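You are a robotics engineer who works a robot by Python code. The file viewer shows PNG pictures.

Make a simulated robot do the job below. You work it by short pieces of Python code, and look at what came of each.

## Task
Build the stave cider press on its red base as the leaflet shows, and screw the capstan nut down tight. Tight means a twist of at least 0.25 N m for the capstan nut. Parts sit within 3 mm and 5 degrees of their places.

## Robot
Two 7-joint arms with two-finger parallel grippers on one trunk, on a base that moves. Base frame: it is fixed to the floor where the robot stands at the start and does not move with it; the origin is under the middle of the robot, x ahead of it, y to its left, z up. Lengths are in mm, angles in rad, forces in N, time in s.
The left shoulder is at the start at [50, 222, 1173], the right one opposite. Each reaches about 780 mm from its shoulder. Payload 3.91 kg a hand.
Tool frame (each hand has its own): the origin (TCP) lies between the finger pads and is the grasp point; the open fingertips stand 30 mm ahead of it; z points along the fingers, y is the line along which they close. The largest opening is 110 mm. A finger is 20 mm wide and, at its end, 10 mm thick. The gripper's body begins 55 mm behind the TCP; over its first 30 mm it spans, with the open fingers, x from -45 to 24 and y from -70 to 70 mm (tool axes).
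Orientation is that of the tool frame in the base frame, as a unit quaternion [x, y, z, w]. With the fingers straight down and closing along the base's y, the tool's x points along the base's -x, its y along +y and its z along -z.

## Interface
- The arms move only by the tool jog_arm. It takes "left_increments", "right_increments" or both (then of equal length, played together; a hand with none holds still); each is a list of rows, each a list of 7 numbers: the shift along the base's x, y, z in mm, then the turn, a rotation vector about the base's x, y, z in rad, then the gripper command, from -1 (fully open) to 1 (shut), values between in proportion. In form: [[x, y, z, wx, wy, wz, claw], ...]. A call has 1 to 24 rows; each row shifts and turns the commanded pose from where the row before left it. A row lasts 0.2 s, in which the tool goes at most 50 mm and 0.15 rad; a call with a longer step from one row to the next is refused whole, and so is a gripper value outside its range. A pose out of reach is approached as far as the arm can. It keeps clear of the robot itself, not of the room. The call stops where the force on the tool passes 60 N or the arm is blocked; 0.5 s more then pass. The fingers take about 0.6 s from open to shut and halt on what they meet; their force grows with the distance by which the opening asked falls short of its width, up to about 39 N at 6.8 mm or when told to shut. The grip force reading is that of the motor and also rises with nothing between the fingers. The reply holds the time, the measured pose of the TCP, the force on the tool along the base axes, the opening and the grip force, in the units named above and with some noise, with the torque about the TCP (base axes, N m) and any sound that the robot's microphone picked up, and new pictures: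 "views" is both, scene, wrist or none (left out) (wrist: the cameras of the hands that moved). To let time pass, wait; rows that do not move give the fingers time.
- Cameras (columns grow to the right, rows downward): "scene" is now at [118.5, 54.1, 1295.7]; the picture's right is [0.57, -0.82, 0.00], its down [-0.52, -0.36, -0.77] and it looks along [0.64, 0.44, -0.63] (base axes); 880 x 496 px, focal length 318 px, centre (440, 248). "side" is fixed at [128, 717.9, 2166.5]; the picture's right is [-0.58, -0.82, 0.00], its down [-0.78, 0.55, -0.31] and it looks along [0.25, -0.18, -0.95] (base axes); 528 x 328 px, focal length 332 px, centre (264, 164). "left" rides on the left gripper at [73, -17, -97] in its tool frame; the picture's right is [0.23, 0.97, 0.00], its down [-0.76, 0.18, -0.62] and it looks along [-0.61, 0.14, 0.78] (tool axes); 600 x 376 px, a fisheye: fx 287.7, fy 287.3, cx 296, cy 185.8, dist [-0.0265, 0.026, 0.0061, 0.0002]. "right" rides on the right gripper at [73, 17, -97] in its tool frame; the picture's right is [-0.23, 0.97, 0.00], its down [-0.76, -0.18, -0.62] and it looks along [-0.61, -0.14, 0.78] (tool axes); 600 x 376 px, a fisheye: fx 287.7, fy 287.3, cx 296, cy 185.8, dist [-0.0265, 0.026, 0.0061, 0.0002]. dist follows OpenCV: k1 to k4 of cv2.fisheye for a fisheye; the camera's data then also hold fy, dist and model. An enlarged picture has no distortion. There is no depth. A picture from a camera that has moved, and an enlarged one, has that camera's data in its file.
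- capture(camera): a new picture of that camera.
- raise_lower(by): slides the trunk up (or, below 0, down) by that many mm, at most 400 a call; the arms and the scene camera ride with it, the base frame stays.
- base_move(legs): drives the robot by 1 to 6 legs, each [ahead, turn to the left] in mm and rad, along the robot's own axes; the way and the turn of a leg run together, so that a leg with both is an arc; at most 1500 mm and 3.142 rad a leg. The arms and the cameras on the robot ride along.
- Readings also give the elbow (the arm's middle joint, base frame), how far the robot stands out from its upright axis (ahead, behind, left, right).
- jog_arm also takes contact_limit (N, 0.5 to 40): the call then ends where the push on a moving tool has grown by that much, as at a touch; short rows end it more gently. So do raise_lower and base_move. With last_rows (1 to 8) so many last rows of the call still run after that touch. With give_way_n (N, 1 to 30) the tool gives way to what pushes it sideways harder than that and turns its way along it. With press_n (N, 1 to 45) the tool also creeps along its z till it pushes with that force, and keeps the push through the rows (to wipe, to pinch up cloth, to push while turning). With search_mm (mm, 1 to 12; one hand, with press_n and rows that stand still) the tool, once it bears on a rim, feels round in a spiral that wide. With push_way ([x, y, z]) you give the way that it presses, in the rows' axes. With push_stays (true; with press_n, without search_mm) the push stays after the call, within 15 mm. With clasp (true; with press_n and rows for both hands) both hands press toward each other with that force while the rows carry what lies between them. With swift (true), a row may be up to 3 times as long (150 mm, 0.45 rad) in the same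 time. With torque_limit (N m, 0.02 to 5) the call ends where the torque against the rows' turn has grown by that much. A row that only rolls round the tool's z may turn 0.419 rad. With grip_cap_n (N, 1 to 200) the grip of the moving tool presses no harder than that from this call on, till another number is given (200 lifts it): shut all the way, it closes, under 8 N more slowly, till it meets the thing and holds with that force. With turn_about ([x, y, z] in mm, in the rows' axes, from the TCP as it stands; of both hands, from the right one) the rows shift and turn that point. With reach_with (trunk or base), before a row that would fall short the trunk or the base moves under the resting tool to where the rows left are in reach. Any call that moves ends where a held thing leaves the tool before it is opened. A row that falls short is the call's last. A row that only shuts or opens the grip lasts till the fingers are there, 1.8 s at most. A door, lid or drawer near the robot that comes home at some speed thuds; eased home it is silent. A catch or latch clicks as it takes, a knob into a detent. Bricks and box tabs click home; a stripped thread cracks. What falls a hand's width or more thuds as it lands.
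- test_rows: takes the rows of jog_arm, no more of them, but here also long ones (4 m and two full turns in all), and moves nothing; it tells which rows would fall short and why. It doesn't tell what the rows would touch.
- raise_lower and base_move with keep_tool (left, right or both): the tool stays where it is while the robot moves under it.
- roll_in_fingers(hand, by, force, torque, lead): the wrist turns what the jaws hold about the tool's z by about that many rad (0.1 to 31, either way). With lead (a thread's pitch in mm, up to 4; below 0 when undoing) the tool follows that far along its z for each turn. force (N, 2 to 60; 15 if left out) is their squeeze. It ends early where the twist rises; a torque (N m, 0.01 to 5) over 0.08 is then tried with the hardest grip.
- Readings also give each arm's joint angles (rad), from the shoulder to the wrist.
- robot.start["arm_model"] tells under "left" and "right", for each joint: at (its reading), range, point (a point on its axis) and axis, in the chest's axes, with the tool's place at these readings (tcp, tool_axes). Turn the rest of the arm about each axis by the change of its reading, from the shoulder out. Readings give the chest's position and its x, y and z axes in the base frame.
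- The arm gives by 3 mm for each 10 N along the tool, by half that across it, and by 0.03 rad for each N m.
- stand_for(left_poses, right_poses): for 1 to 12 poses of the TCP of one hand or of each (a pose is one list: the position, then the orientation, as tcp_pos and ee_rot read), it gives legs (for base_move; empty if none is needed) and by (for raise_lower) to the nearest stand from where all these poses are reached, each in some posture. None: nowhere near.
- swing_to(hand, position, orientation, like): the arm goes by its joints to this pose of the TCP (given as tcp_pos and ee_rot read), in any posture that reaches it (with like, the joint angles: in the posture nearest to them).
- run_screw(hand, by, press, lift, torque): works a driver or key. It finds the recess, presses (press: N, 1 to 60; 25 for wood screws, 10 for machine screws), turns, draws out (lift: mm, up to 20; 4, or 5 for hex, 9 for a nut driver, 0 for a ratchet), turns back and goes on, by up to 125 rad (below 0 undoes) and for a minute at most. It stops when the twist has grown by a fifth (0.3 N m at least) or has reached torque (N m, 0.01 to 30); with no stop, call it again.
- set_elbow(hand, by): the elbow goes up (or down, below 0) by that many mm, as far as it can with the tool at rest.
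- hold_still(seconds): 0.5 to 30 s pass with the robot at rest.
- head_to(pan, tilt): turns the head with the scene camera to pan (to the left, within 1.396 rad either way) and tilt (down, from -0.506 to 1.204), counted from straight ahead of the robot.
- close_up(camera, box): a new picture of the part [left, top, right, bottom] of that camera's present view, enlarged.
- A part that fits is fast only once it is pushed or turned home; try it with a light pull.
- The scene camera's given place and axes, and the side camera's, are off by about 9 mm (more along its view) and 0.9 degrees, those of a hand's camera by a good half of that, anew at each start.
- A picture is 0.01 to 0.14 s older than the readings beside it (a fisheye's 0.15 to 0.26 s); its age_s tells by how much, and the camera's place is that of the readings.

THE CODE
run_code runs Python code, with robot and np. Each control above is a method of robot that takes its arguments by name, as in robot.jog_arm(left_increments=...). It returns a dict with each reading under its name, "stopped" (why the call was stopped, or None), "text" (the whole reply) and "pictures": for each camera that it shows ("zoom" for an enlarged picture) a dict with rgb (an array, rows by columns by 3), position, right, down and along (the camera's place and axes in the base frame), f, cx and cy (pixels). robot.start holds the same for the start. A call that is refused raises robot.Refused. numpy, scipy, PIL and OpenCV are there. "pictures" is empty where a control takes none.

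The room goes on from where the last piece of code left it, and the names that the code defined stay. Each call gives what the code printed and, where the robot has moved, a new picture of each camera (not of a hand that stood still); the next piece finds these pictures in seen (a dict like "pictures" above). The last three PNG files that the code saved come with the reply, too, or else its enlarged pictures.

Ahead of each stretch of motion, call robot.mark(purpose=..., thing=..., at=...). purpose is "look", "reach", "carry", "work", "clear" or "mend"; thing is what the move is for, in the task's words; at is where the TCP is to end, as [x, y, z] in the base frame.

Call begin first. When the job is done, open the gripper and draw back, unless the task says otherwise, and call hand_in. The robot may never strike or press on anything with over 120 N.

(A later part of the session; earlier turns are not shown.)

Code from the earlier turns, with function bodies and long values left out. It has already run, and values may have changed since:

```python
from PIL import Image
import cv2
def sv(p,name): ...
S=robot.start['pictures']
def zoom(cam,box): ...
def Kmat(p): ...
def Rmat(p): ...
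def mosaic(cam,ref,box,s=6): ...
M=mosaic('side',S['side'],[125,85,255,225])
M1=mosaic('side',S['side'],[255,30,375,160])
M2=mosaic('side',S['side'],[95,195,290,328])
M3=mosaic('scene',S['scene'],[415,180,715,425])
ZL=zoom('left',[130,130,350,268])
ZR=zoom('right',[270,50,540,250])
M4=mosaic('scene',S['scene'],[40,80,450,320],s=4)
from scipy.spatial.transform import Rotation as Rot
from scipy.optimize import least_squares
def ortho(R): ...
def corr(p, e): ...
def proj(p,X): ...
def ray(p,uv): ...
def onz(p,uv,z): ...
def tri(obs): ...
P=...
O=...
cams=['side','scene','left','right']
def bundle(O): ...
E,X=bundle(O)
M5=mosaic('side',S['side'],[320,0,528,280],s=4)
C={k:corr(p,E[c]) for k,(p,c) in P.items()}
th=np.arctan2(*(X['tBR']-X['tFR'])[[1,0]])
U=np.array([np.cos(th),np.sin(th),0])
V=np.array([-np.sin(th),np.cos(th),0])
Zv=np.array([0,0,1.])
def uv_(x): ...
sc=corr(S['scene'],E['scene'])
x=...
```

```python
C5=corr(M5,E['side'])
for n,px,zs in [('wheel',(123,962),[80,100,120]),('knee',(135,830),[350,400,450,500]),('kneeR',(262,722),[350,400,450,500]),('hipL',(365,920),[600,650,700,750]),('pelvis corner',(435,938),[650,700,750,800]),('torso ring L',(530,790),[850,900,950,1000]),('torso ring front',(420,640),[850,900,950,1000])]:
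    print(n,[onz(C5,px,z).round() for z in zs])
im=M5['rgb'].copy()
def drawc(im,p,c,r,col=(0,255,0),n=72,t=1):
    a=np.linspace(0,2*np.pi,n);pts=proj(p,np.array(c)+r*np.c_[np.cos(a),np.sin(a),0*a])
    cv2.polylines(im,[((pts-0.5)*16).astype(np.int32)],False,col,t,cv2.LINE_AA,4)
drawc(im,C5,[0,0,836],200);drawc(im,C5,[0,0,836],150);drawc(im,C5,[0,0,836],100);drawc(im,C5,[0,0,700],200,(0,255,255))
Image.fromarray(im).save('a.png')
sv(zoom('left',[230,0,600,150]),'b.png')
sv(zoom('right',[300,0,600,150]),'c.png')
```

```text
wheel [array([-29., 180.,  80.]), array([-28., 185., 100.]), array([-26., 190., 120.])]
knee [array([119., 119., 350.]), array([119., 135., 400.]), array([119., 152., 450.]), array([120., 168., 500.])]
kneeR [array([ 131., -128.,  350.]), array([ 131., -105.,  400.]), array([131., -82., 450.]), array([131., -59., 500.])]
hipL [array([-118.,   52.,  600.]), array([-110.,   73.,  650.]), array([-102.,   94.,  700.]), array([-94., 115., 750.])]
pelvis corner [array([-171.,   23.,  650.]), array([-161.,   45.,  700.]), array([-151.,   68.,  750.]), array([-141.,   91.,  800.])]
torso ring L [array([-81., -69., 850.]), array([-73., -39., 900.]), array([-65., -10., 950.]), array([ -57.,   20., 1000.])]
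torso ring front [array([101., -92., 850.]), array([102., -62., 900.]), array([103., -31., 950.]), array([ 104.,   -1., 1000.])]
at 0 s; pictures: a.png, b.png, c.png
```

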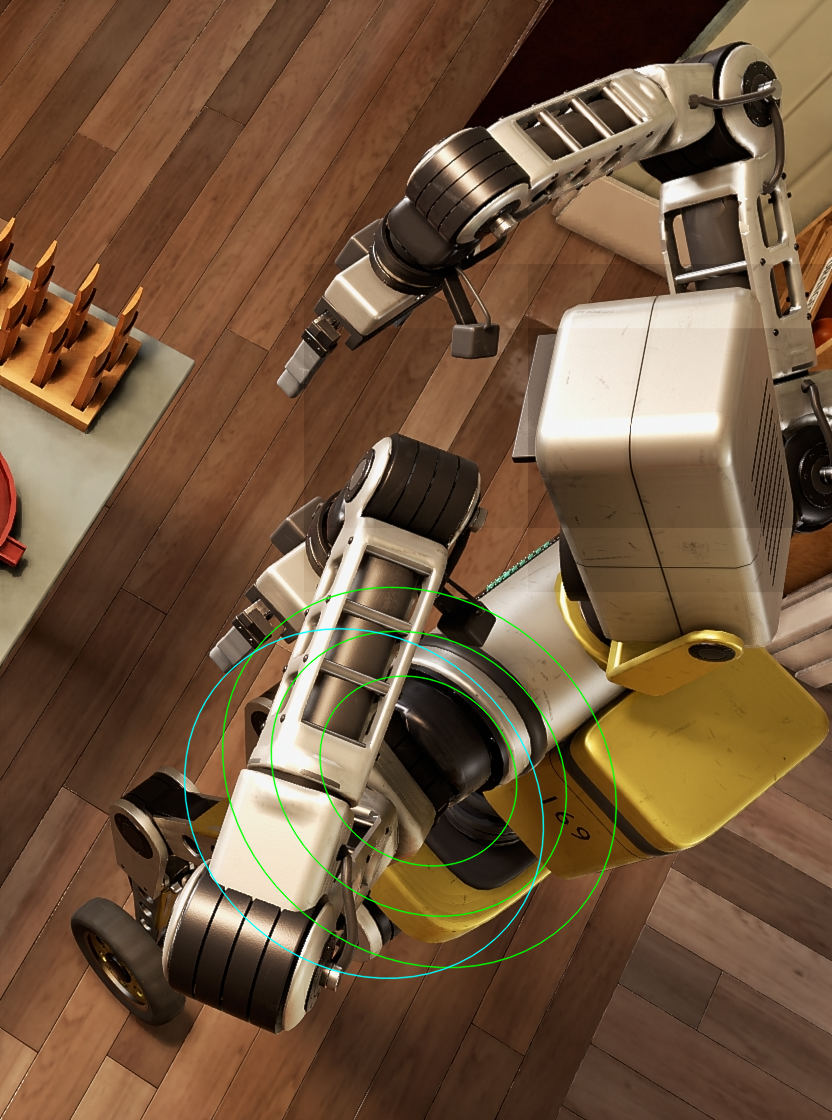

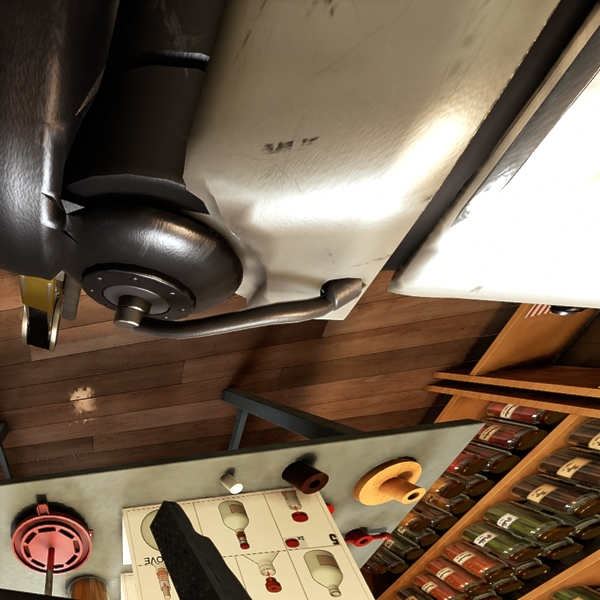

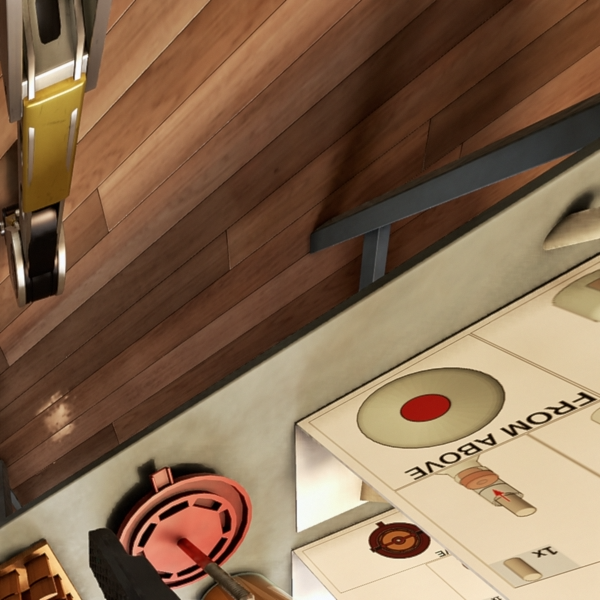

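```python
def crop(p,box,s):
    x0,y0,x1,y1=box
    d=dict(p); d['rgb']=cv2.resize(np.ascontiguousarray(p['rgb'][y0:y1,x0:x1]),None,fx=s,fy=s,interpolation=cv2.INTER_CUBIC)
    d['f']=p['f']*s; d['cx']=(p['cx']-x0)*s; d['cy']=(p['cy']-y0)*s; return d
def gam(p,g=0.6):
    d=dict(p); d['rgb']=(255*(p['rgb']/255.)**g).astype(np.uint8); return d
c1=crop(C['M1'],[280,130,620,480],4); sv(gam(c1),'a.png')
c2=crop(C['M3'],[1000,600,1720,1130],2); sv(gam(c2),'b.png')
c3=crop(C['M3'],[60,330,760,900],2); sv(gam(c3,0.8),'c.png')
```

```text
at 0 s; pictures: a.png, b.png, c.png
```

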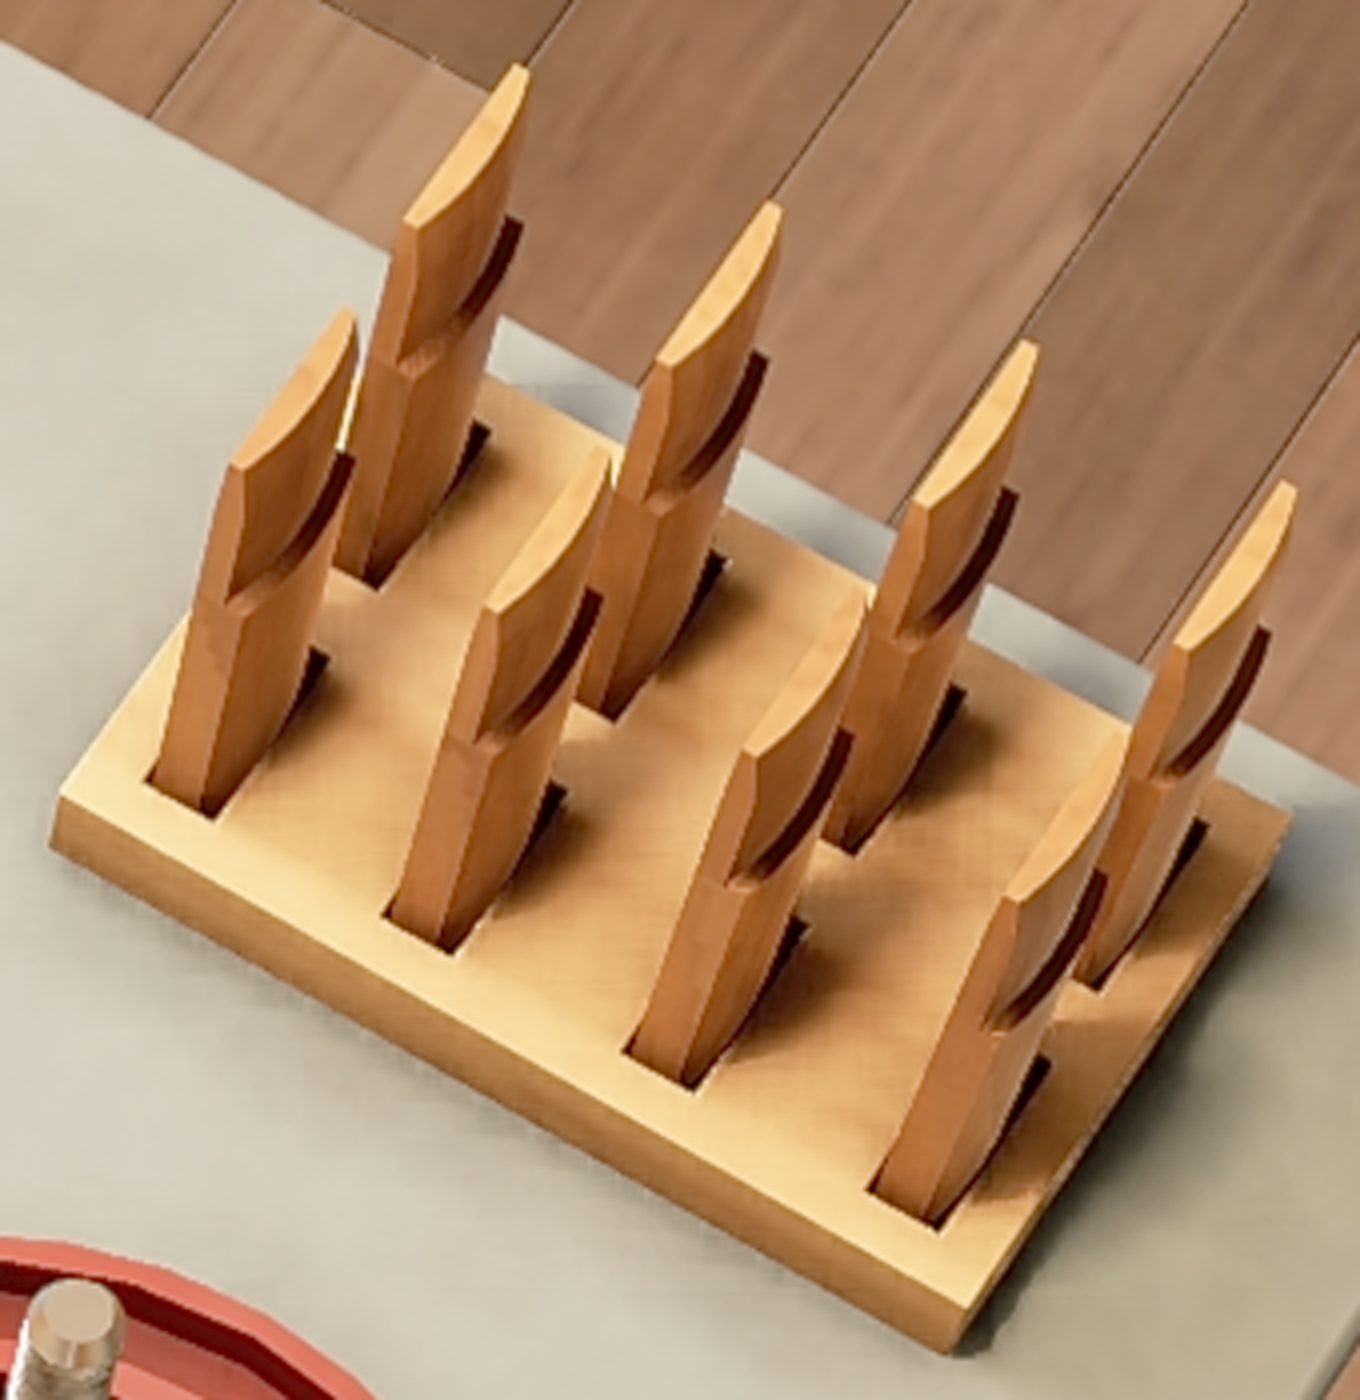

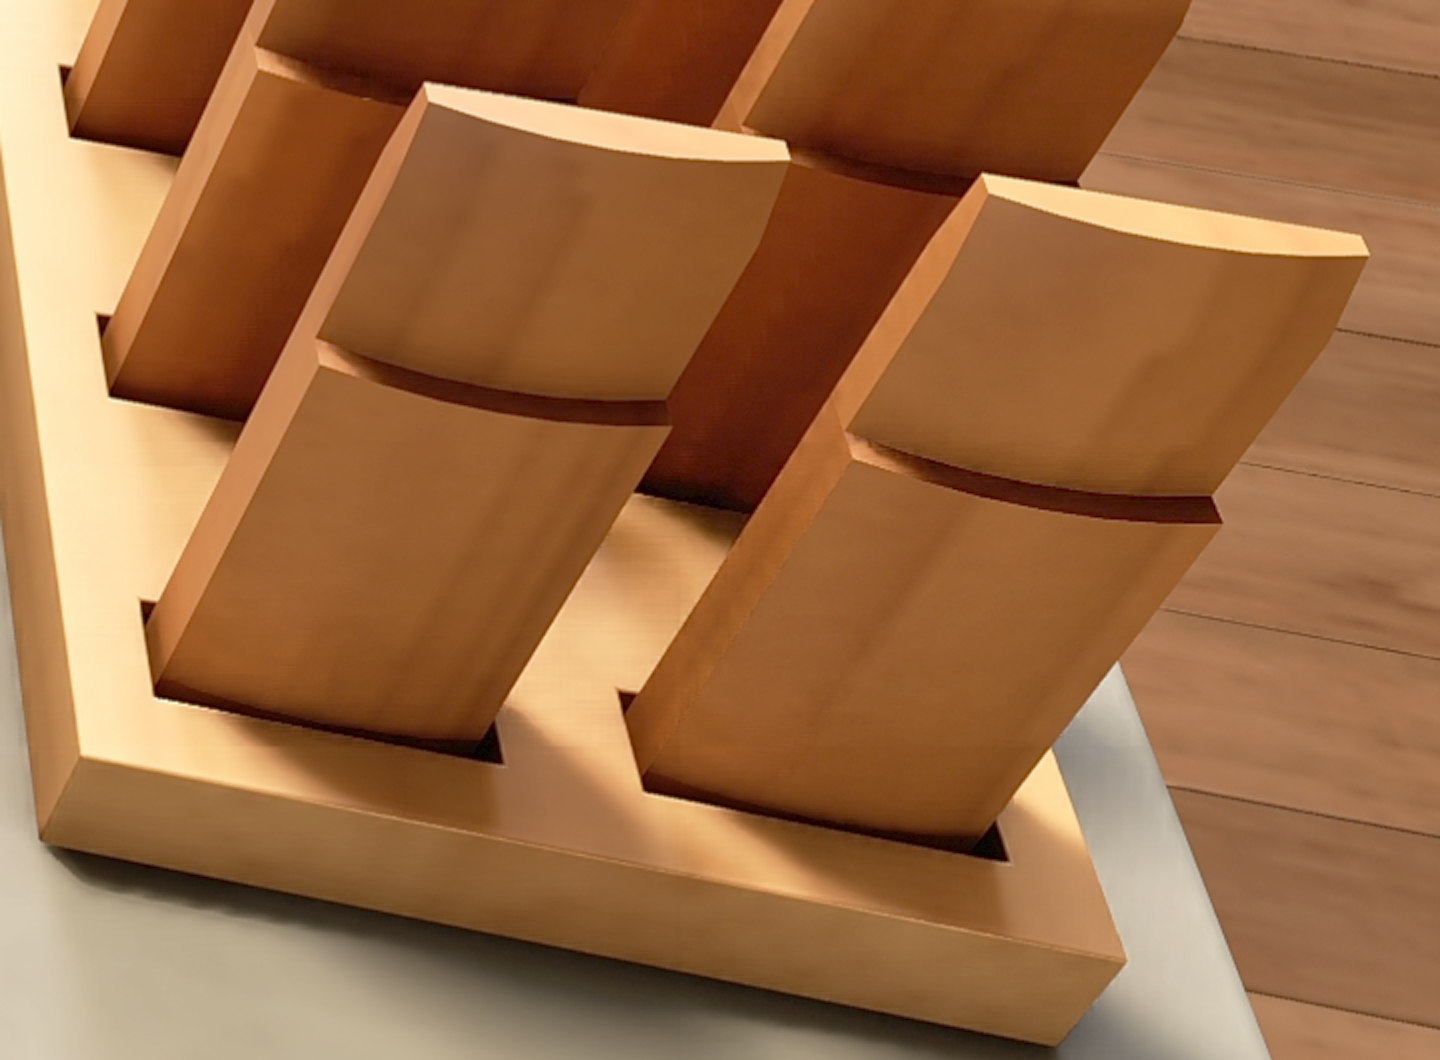

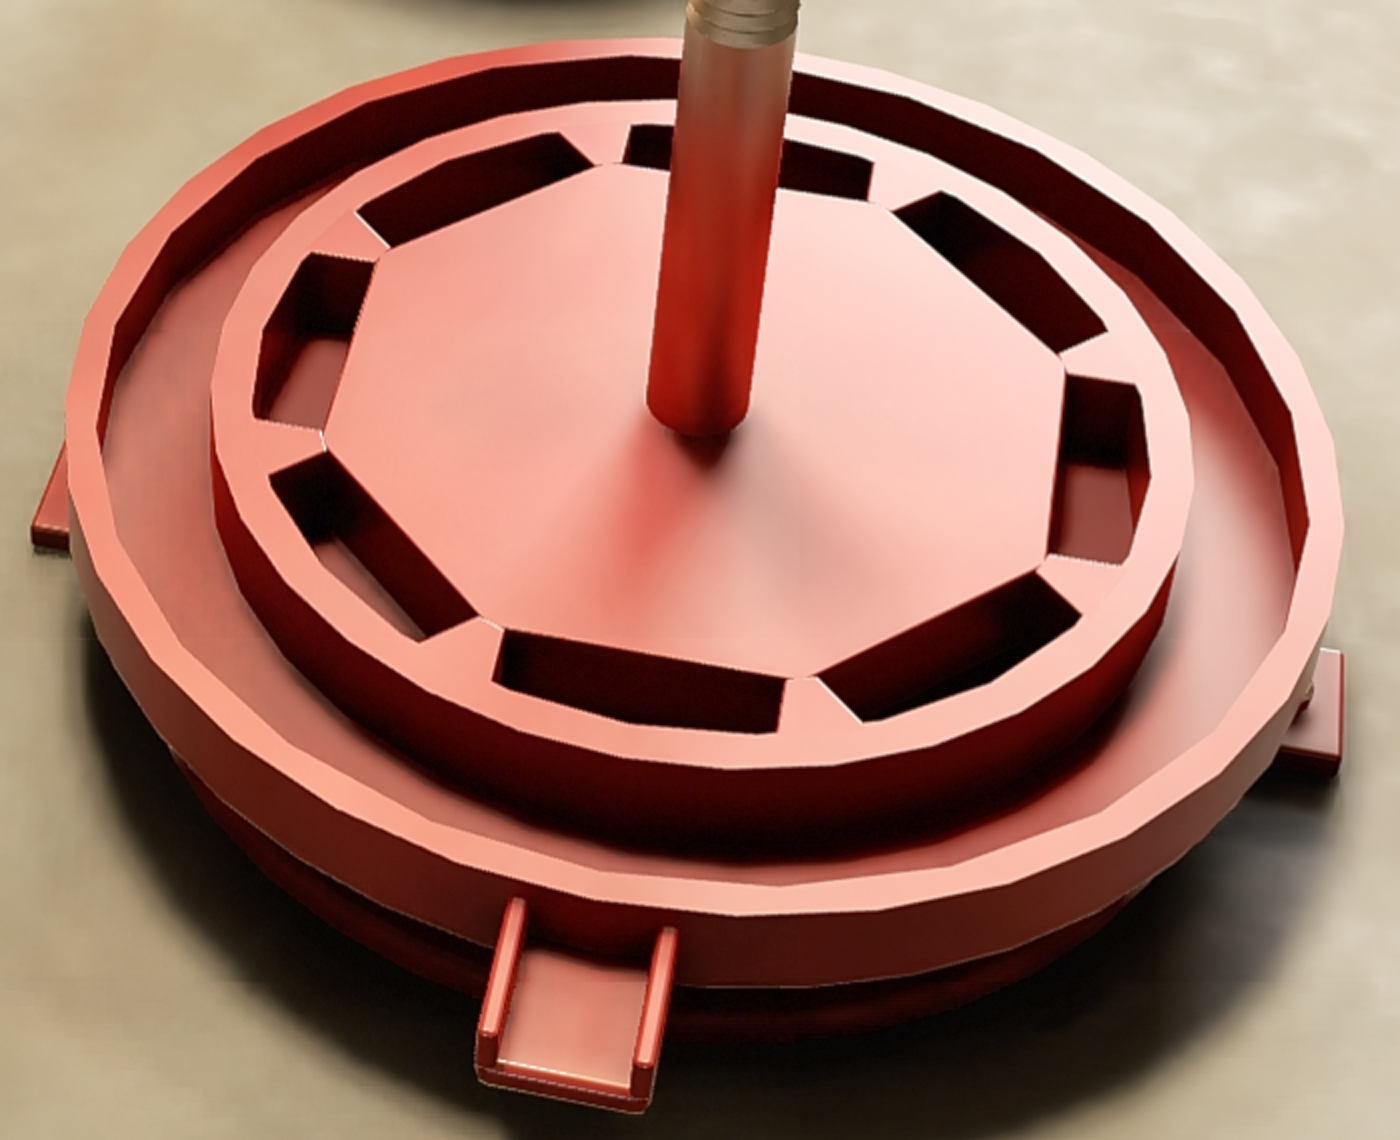

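```python
def onv(p,px,v):
    d=ray(p,px); return uv_(p['position']+d*(v-p['position']@V)/(d@V))
# slot ring fit (scene), slots counter-clockwise from the front; corners: (cw inner, ccw inner, cw outer, ccw outer)
SL={0:[(504,628),(785,679),(492,681),(778,734)],1:[(816,677),(1039,568),(863,722),(1080,613)],2:[(1047,554),(1066,374),(1126,564),(1138,384)],
3:[(1059,356),(892,211),(1108,331),(943,191)],4:[(868,201),(623,163),(874,161),(632,125)],5:[(595,164),(390,247),(561,132),(356,212)],6:[(376,261),(322,431),(310,253),(253,417)],7:[(326,449),(478,616),(268,474),(422,641)]}
def slotpts(c,z,a0,k,ri,ro,hw):
    a=a0+np.pi+k*np.pi/4; n=np.array([np.cos(a),np.sin(a),0]);t=np.array([-np.sin(a),np.cos(a),0]);o=np.array([c[0],c[1],z])
    return np.array([o+ri*n-hw*t,o+ri*n+hw*t,o+ro*n-hw*t,o+ro*n+hw*t])
def res(v): return np.concatenate([(proj(c3,slotpts(v[:2],886,v[2],k,*v[3:6]))-SL[k]).ravel() for k in SL])
s=least_squares(res,[529,240,th,55,67,20]);print(s.x,np.degrees(s.x[2]),np.std(s.fun),uv_(np.r_[s.x[:2],0]))
ctr=np.r_[s.x[:2],886]
for px in [(262,325),(1150,500),(1148,450),(630,724),(213,400),(1192,470)]: print('r',np.linalg.norm(onz(c3,px,886)-ctr))
print('spindle d',np.linalg.norm(onz(c3,(647,395),886)-onz(c3,(749,402),886)))
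for n,a,b in [('top back l',(1003,893),(426,82)),('top front l',(1019,903),(428,99)),('ledge in',(983,1028),(317,338)),('ledge out',(1003,1037),(320,362)),('slot bl',(866,1190),(140,600)),('slot fl',(938,1231),(155,697)),('slot fr',(1051,1062),(504,764)),
 ('2 top back l',(1173,641),(982,173)),('2 top front l',(1189,651),(987,192)),('2 top back r',(1282,480),(1362,235)),('2 top front r',(1297,489),(1369,255)),('2 ledge in',(1144,776),(846,431)),('2 ledge out',(1162,786),(852,458)),('2 ledge out r',(1271,631),(1222,522)),('2 slot fl',(1102,990),(644,789)),('2 slot fr',(1209,825),(1009,861)),('rack FL top',(968,1307),(81,757)),('rack FL bot',(953,1355),(40,840))]:
    print(n,uv_(tri([(c1,a),(c2,b)])))
for n,px in [('tb',(229,462)),('tf',(245,470)),('knee',(243,530)),('ledge in',(226,603)),('ledge out',(245,614)),('b back',(158,785)),('b front',(201,808)),('slot b',(142,779)),('slot f',(216,820))]: print(n,onv(c1,px,-157))
print('top mid thick',uv_(onz(c2,(606,111),961)),uv_(onz(c2,(610,149),961)))
```

```text
[528.13 240.82   0.36  55.5   66.12  20.57] 20.438151966472315 1.5595760630270923 [579.06  40.06   0.  ]
r 70.0782857283871
r 69.78266917778865
r 68.92476994737946
r 69.44931326501008
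r 75.65651515741754
r 75.4984784980089
spindle d 15.837560932576777
top back l [ 502.87 -156.04  962.16]
top front l [ 499.57 -155.61  962.53]
ledge in [ 496.57 -155.34  922.97]
ledge out [ 492.67 -155.34  923.09]
slot bl [ 504.14 -153.56  859.34]
slot fl [ 488.93 -154.    858.46]
slot fr [ 488.98 -196.9   858.04]
2 top back l [ 502.82 -216.04  961.96]
2 top front l [ 499.5  -215.64  962.19]
2 top back r [ 502.74 -255.24  961.85]
2 top front r [ 499.67 -255.04  961.81]
2 ledge in [ 497.87 -216.34  921.53]
2 ledge out [ 494.22 -216.52  920.96]
2 ledge out r [ 493.44 -255.62  921.5 ]
2 slot fl [ 488.26 -213.66  859.69]
2 slot fr [ 488.93 -256.99  858.09]
rack FL top [ 476.56 -143.29  858.73]
rack FL bot [ 475.24 -142.85  841.62]
tb [ 659.11 -157.    960.65]
tf [ 655.86 -157.    960.9 ]
knee [ 653.67 -157.    944.13]
ledge in [ 653.64 -157.    920.89]
ledge out [ 649.61 -157.    920.8 ]
b back [ 658.56 -157.    855.16]
b front [ 649.14 -157.    855.59]
slot b [ 661.96 -157.    854.2 ]
slot f [ 645.67 -157.    854.5 ]
top mid thick [ 504.08 -176.31  961.  ] [ 497.63 -175.47  961.  ]
at 0 s; pictures: none, as the robot has not moved
```

```python
def W(u,v,z): return u*U+v*V+z*Zv
LOG=[]
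def show(r,h=None):
    LOG.append(r)
    print('t',r['t'],'stopped',r['stopped'],'robot',r.get('robot x, y, heading'),'chest',r.get('chest position'))
    for hh in ([h] if h else ['left','right']):
        R=Rot.from_quat(r[hh+'_ee_rot']).as_matrix()
        print(hh,'uvz',uv_(np.array(r[hh+'_tcp_pos'])),'x',np.round(uv_(R[:,0]),3).tolist(),'z',np.round(uv_(R[:,2]),3).tolist(),'F',uv_(np.array(r[hh+'_contact_force'])),'T',uv_(np.array(r[hh+'_ft_torque'])),'w',r[hh+'_gripper_width'],'g',r[hh+'_finger_force'])
        print('   q',r[hh+'_joint angles'],'elbow',uv_(np.array(r[hh+'_elbow'])))
robot.mark(purpose='reach',thing='pressing plate',at=W(522,785,895).tolist())
r=robot.base_move(legs=[[0,1.24],[298,0],[0,-1.055]]); show(r); print(r['text'])
```

```text
t 7.8 stopped None robot [111.7, 281.3, 0.152] chest [114.3, 283.7, 1172.2]
left uvz [ 432.38  388.63 1244.  ] x [-0.977, 0.213, 0.0] z [-0.001, -0.002, -1.0] F [ 0.11  0.28 -1.2 ] T [ 0.01 -0.01 -0.01] w 110.1 g 0.1
   q [0.145, 2.244, 0.846, 2.227, -0.422, 1.73, -2.112] elbow [ 335.55  653.06 1371.3 ]
right uvz [ 534.47  132.27 1198.2 ] x [-0.977, 0.213, -0.002] z [0.002, 0.001, -1.0] F [-0.64 -0.29 -0.6 ] T [-0.01  0.05  0.01] w 110.0 g 0.0
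   q [2.047, 0.318, -1.379, 1.714, -1.059, 1.817, -1.635] elbow [ 441.93 -129.61 1309.3 ]
t: 7.8
left_tcp_pos: [268.4, 515.7, 1244.0]
left_ee_rot: [-0.072, 0.997, -0.001, 0.0]
left_contact_force: [0.0, 0.3, -1.2]
left_ft_torque: [0.01, -0.01, -0.01]
left_gripper_width: 110.1
left_finger_force: 0.1
left_joint angles: [0.145, 2.244, 0.846, 2.227, -0.422, 1.73, -2.112]
left_elbow: [84.9, 729.3, 1371.3]
right_tcp_pos: [454.0, 311.5, 1198.2]
right_ee_rot: [-0.072, 0.997, 0.001, 0.001]
right_contact_force: [-0.5, -0.5, -0.6]
right_ft_torque: [-0.03, 0.04, 0.01]
right_gripper_width: 110.0
right_finger_force: 0.0
right_joint angles: [2.047, 0.318, -1.379, 1.714, -1.059, 1.817, -1.635]
right_elbow: [459.3, 33.8, 1309.3]
trunk travel left (down, up): [-415.0, 68.0]
robot x, y, heading: [111.7, 281.3, 0.152]
stands out: [386.0, 293.0, 515.0, 354.0]
chest position: [114.3, 283.7, 1172.2]
chest axes: [[0.9894, 0.1454, 0.0001], [-0.1454, 0.9894, -0.0002], [-0.0001, 0.0002, 1.0]]
head pan, tilt: [0.604, 0.686]
at 8 s; pictures: scene, right, left, side
```

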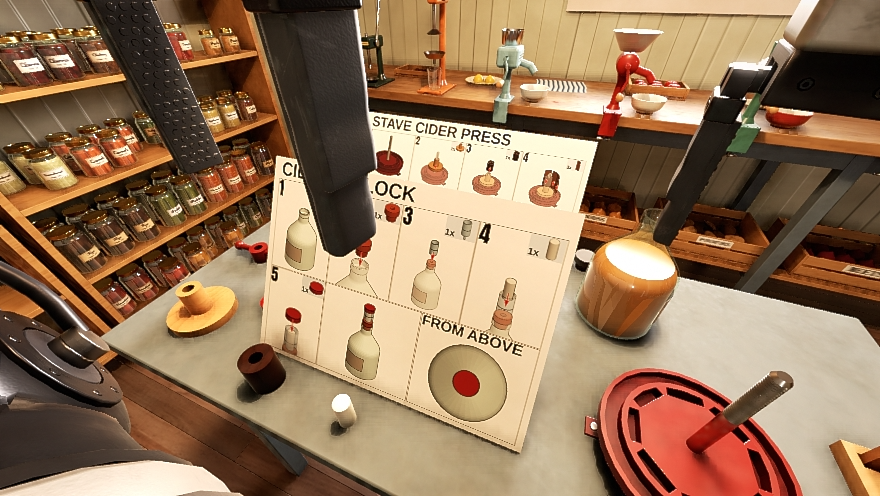

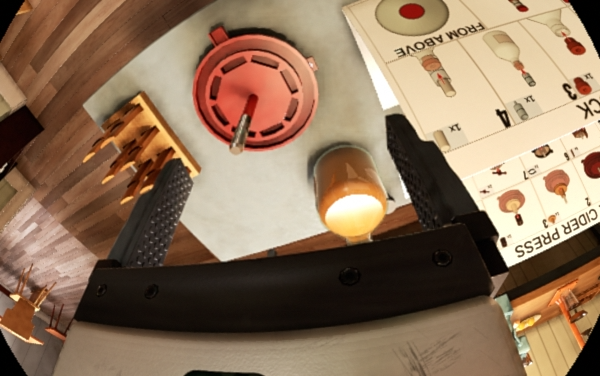

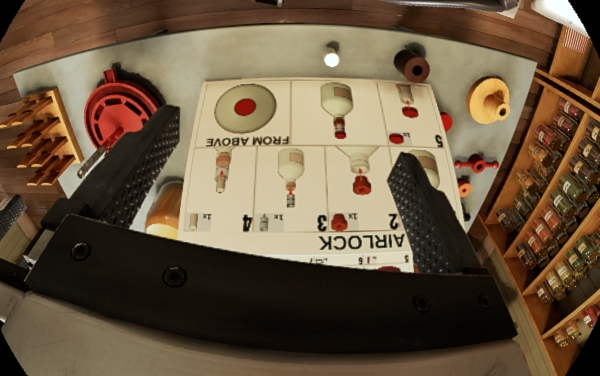

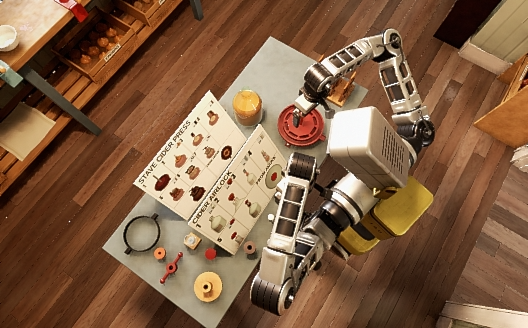

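```python
for i in range(4):
    r=robot.capture(camera='right'); p=r['pictures']['right']; print([k for k in r if k not in('pictures',)][:6] if i==0 else '',p['position'],p['along'].tolist(),r.get('right_tcp_pos'),r.get('t'))
for i in range(3):
    p=robot.capture(camera='scene')['pictures']['scene']; print(p['position'],p['along'].tolist())
ZR2=zoom('right',[190,20,325,160]); sv(ZR2,'a.png')
ZL2=zoom('left',[390,40,515,130]); sv(ZL2,'b.png')
M6=mosaic('scene',seen['scene'],[155,230,375,435]); sv(gam(M6,.8),'c.png')
```

```text
['stopped', 'text', 'taken'] [ 379.8  317.4 1295.9] [0.6202, -0.0509, -0.7828] None None
 [ 379.8  317.4 1295.9] [0.6202, -0.0509, -0.7828] None None
 [ 379.8  317.4 1295.9] [0.6202, -0.0509, -0.7828] None None
 [ 379.8  317.4 1295.9] [0.6202, -0.0509, -0.7828] None None
[ 223.5  353.9 1295.7] [0.5666, 0.5272, -0.6333]
[ 223.5  353.9 1295.7] [0.5666, 0.5272, -0.6333]
[ 223.5  353.9 1295.7] [0.5666, 0.5272, -0.6333]
at 8 s; pictures: a.png, b.png, c.png
```

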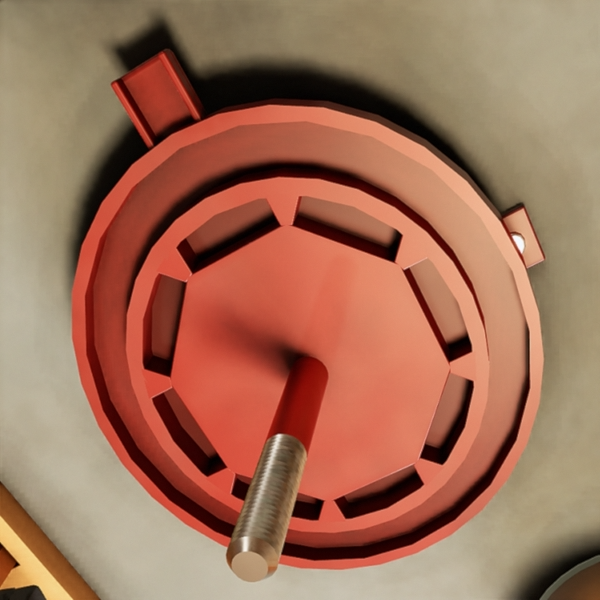

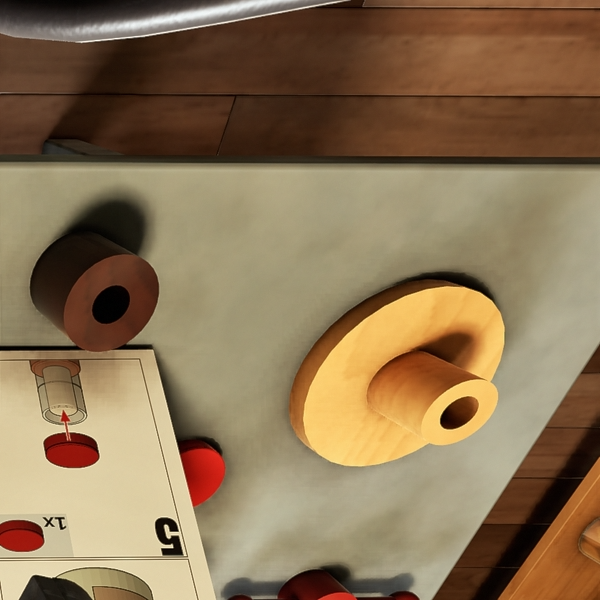

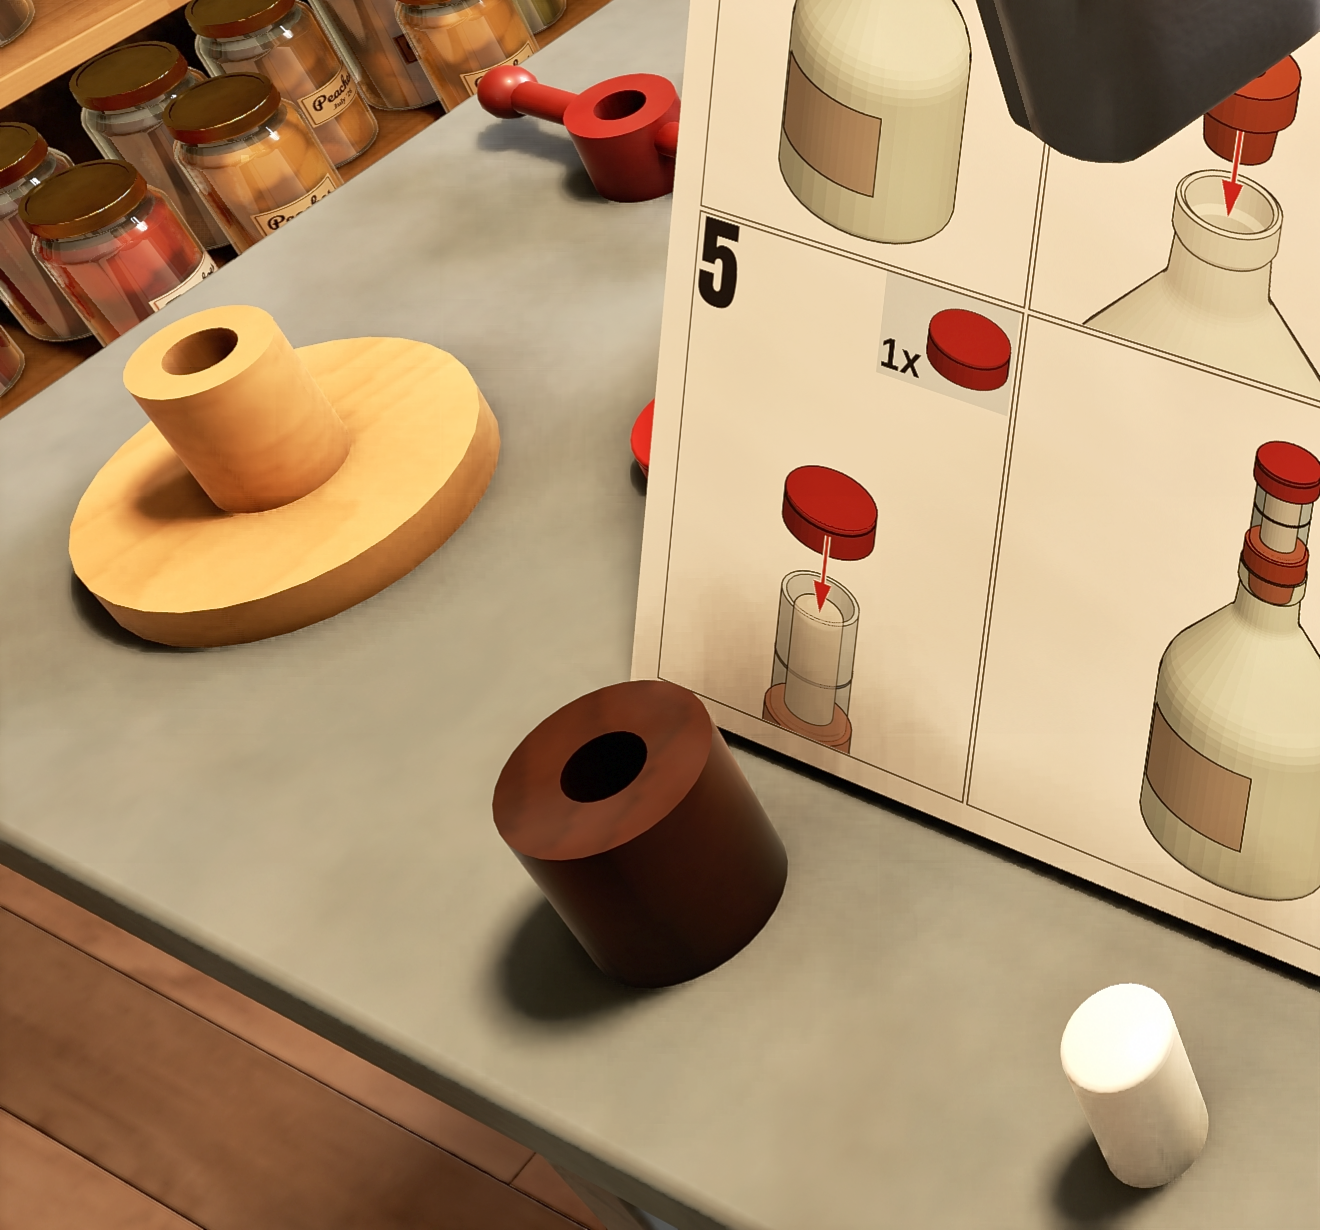

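```python
NOM={'left':(np.array([72.7,-16.9,-97.]),ortho(np.array([[0.2273,0.9738,0],[-0.7615,0.1778,-0.6232],[-0.6069,0.1417,0.7821]]))),
     'right':(np.array([72.7,16.9,-97.]),ortho(np.array([[-0.2273,0.9738,0],[-0.7615,-0.1778,-0.6232],[-0.6069,-0.1417,0.7821]])))}
def pose(r,h): return np.array(r[h+'_tcp_pos'],float),Rot.from_quat(r[h+'_ee_rot'])
def wv(p,h,r):
    # wrist view, with its place taken from the TCP reading
    t,R=pose(r,h); R2=Rot.from_matrix(ortho(Rmat(p)).T@NOM[h][1]); Rm=Rot.concatenate([R,R2]).mean().as_matrix()
    d=dict(p); d['given']=np.array(p['position']); d['position']=t+Rm@NOM[h][0]; d['right'],d['down'],d['along']=NOM[h][1]@Rm.T; d['tcp']=t; d['R']=Rm
    d['dR']=(R2*R.inv()).as_rotvec(); return d
r1=LOG[-1]
P['ZL']=(wv(ZL,'left',robot.start),'left');P['ZR']=(wv(ZR,'right',robot.start),'right')
P['ZL2']=(wv(ZL2,'left',r1),'left');P['ZR2']=(wv(ZR2,'right',r1),'right');P['M6']=(M6,'scene')
for k in ['ZL','ZR','ZL2','ZR2']: print(k,P[k][0]['given']-P[k][0]['position'],P[k][0]['dR']*1000)
P['c3']=(crop(M3,[60,330,760,900],2),'scene')
ZL3=zoom('left',[5,60,170,200]); P['ZL3']=(wv(ZL3,'left',r1),'left'); sv(crop(ZL3,[0,0,600,600],2),'a.png')
M7=mosaic('scene',seen['scene'],[575,355,880,496],s=5); P['M7']=(M7,'scene'); sv(gam(M7,.8),'b.png')
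P['c4']=(crop(M1,[120,420,440,720],4),'side'); sv(P['c4'][0],'c.png')
```

```text
ZL [-1.55 -1.2  -0.04] [ 0.62  2.54 -2.01]
ZR [ 0.21 -0.71 -1.79] [ 1.32 -0.62  2.04]
ZL2 [ 1.03  0.8  -0.41] [ 0.7  -0.75  2.6 ]
ZR2 [ 0.21 -0.14  0.72] [0.03 2.9  0.69]
at 8 s; pictures: a.png, b.png, c.png
```

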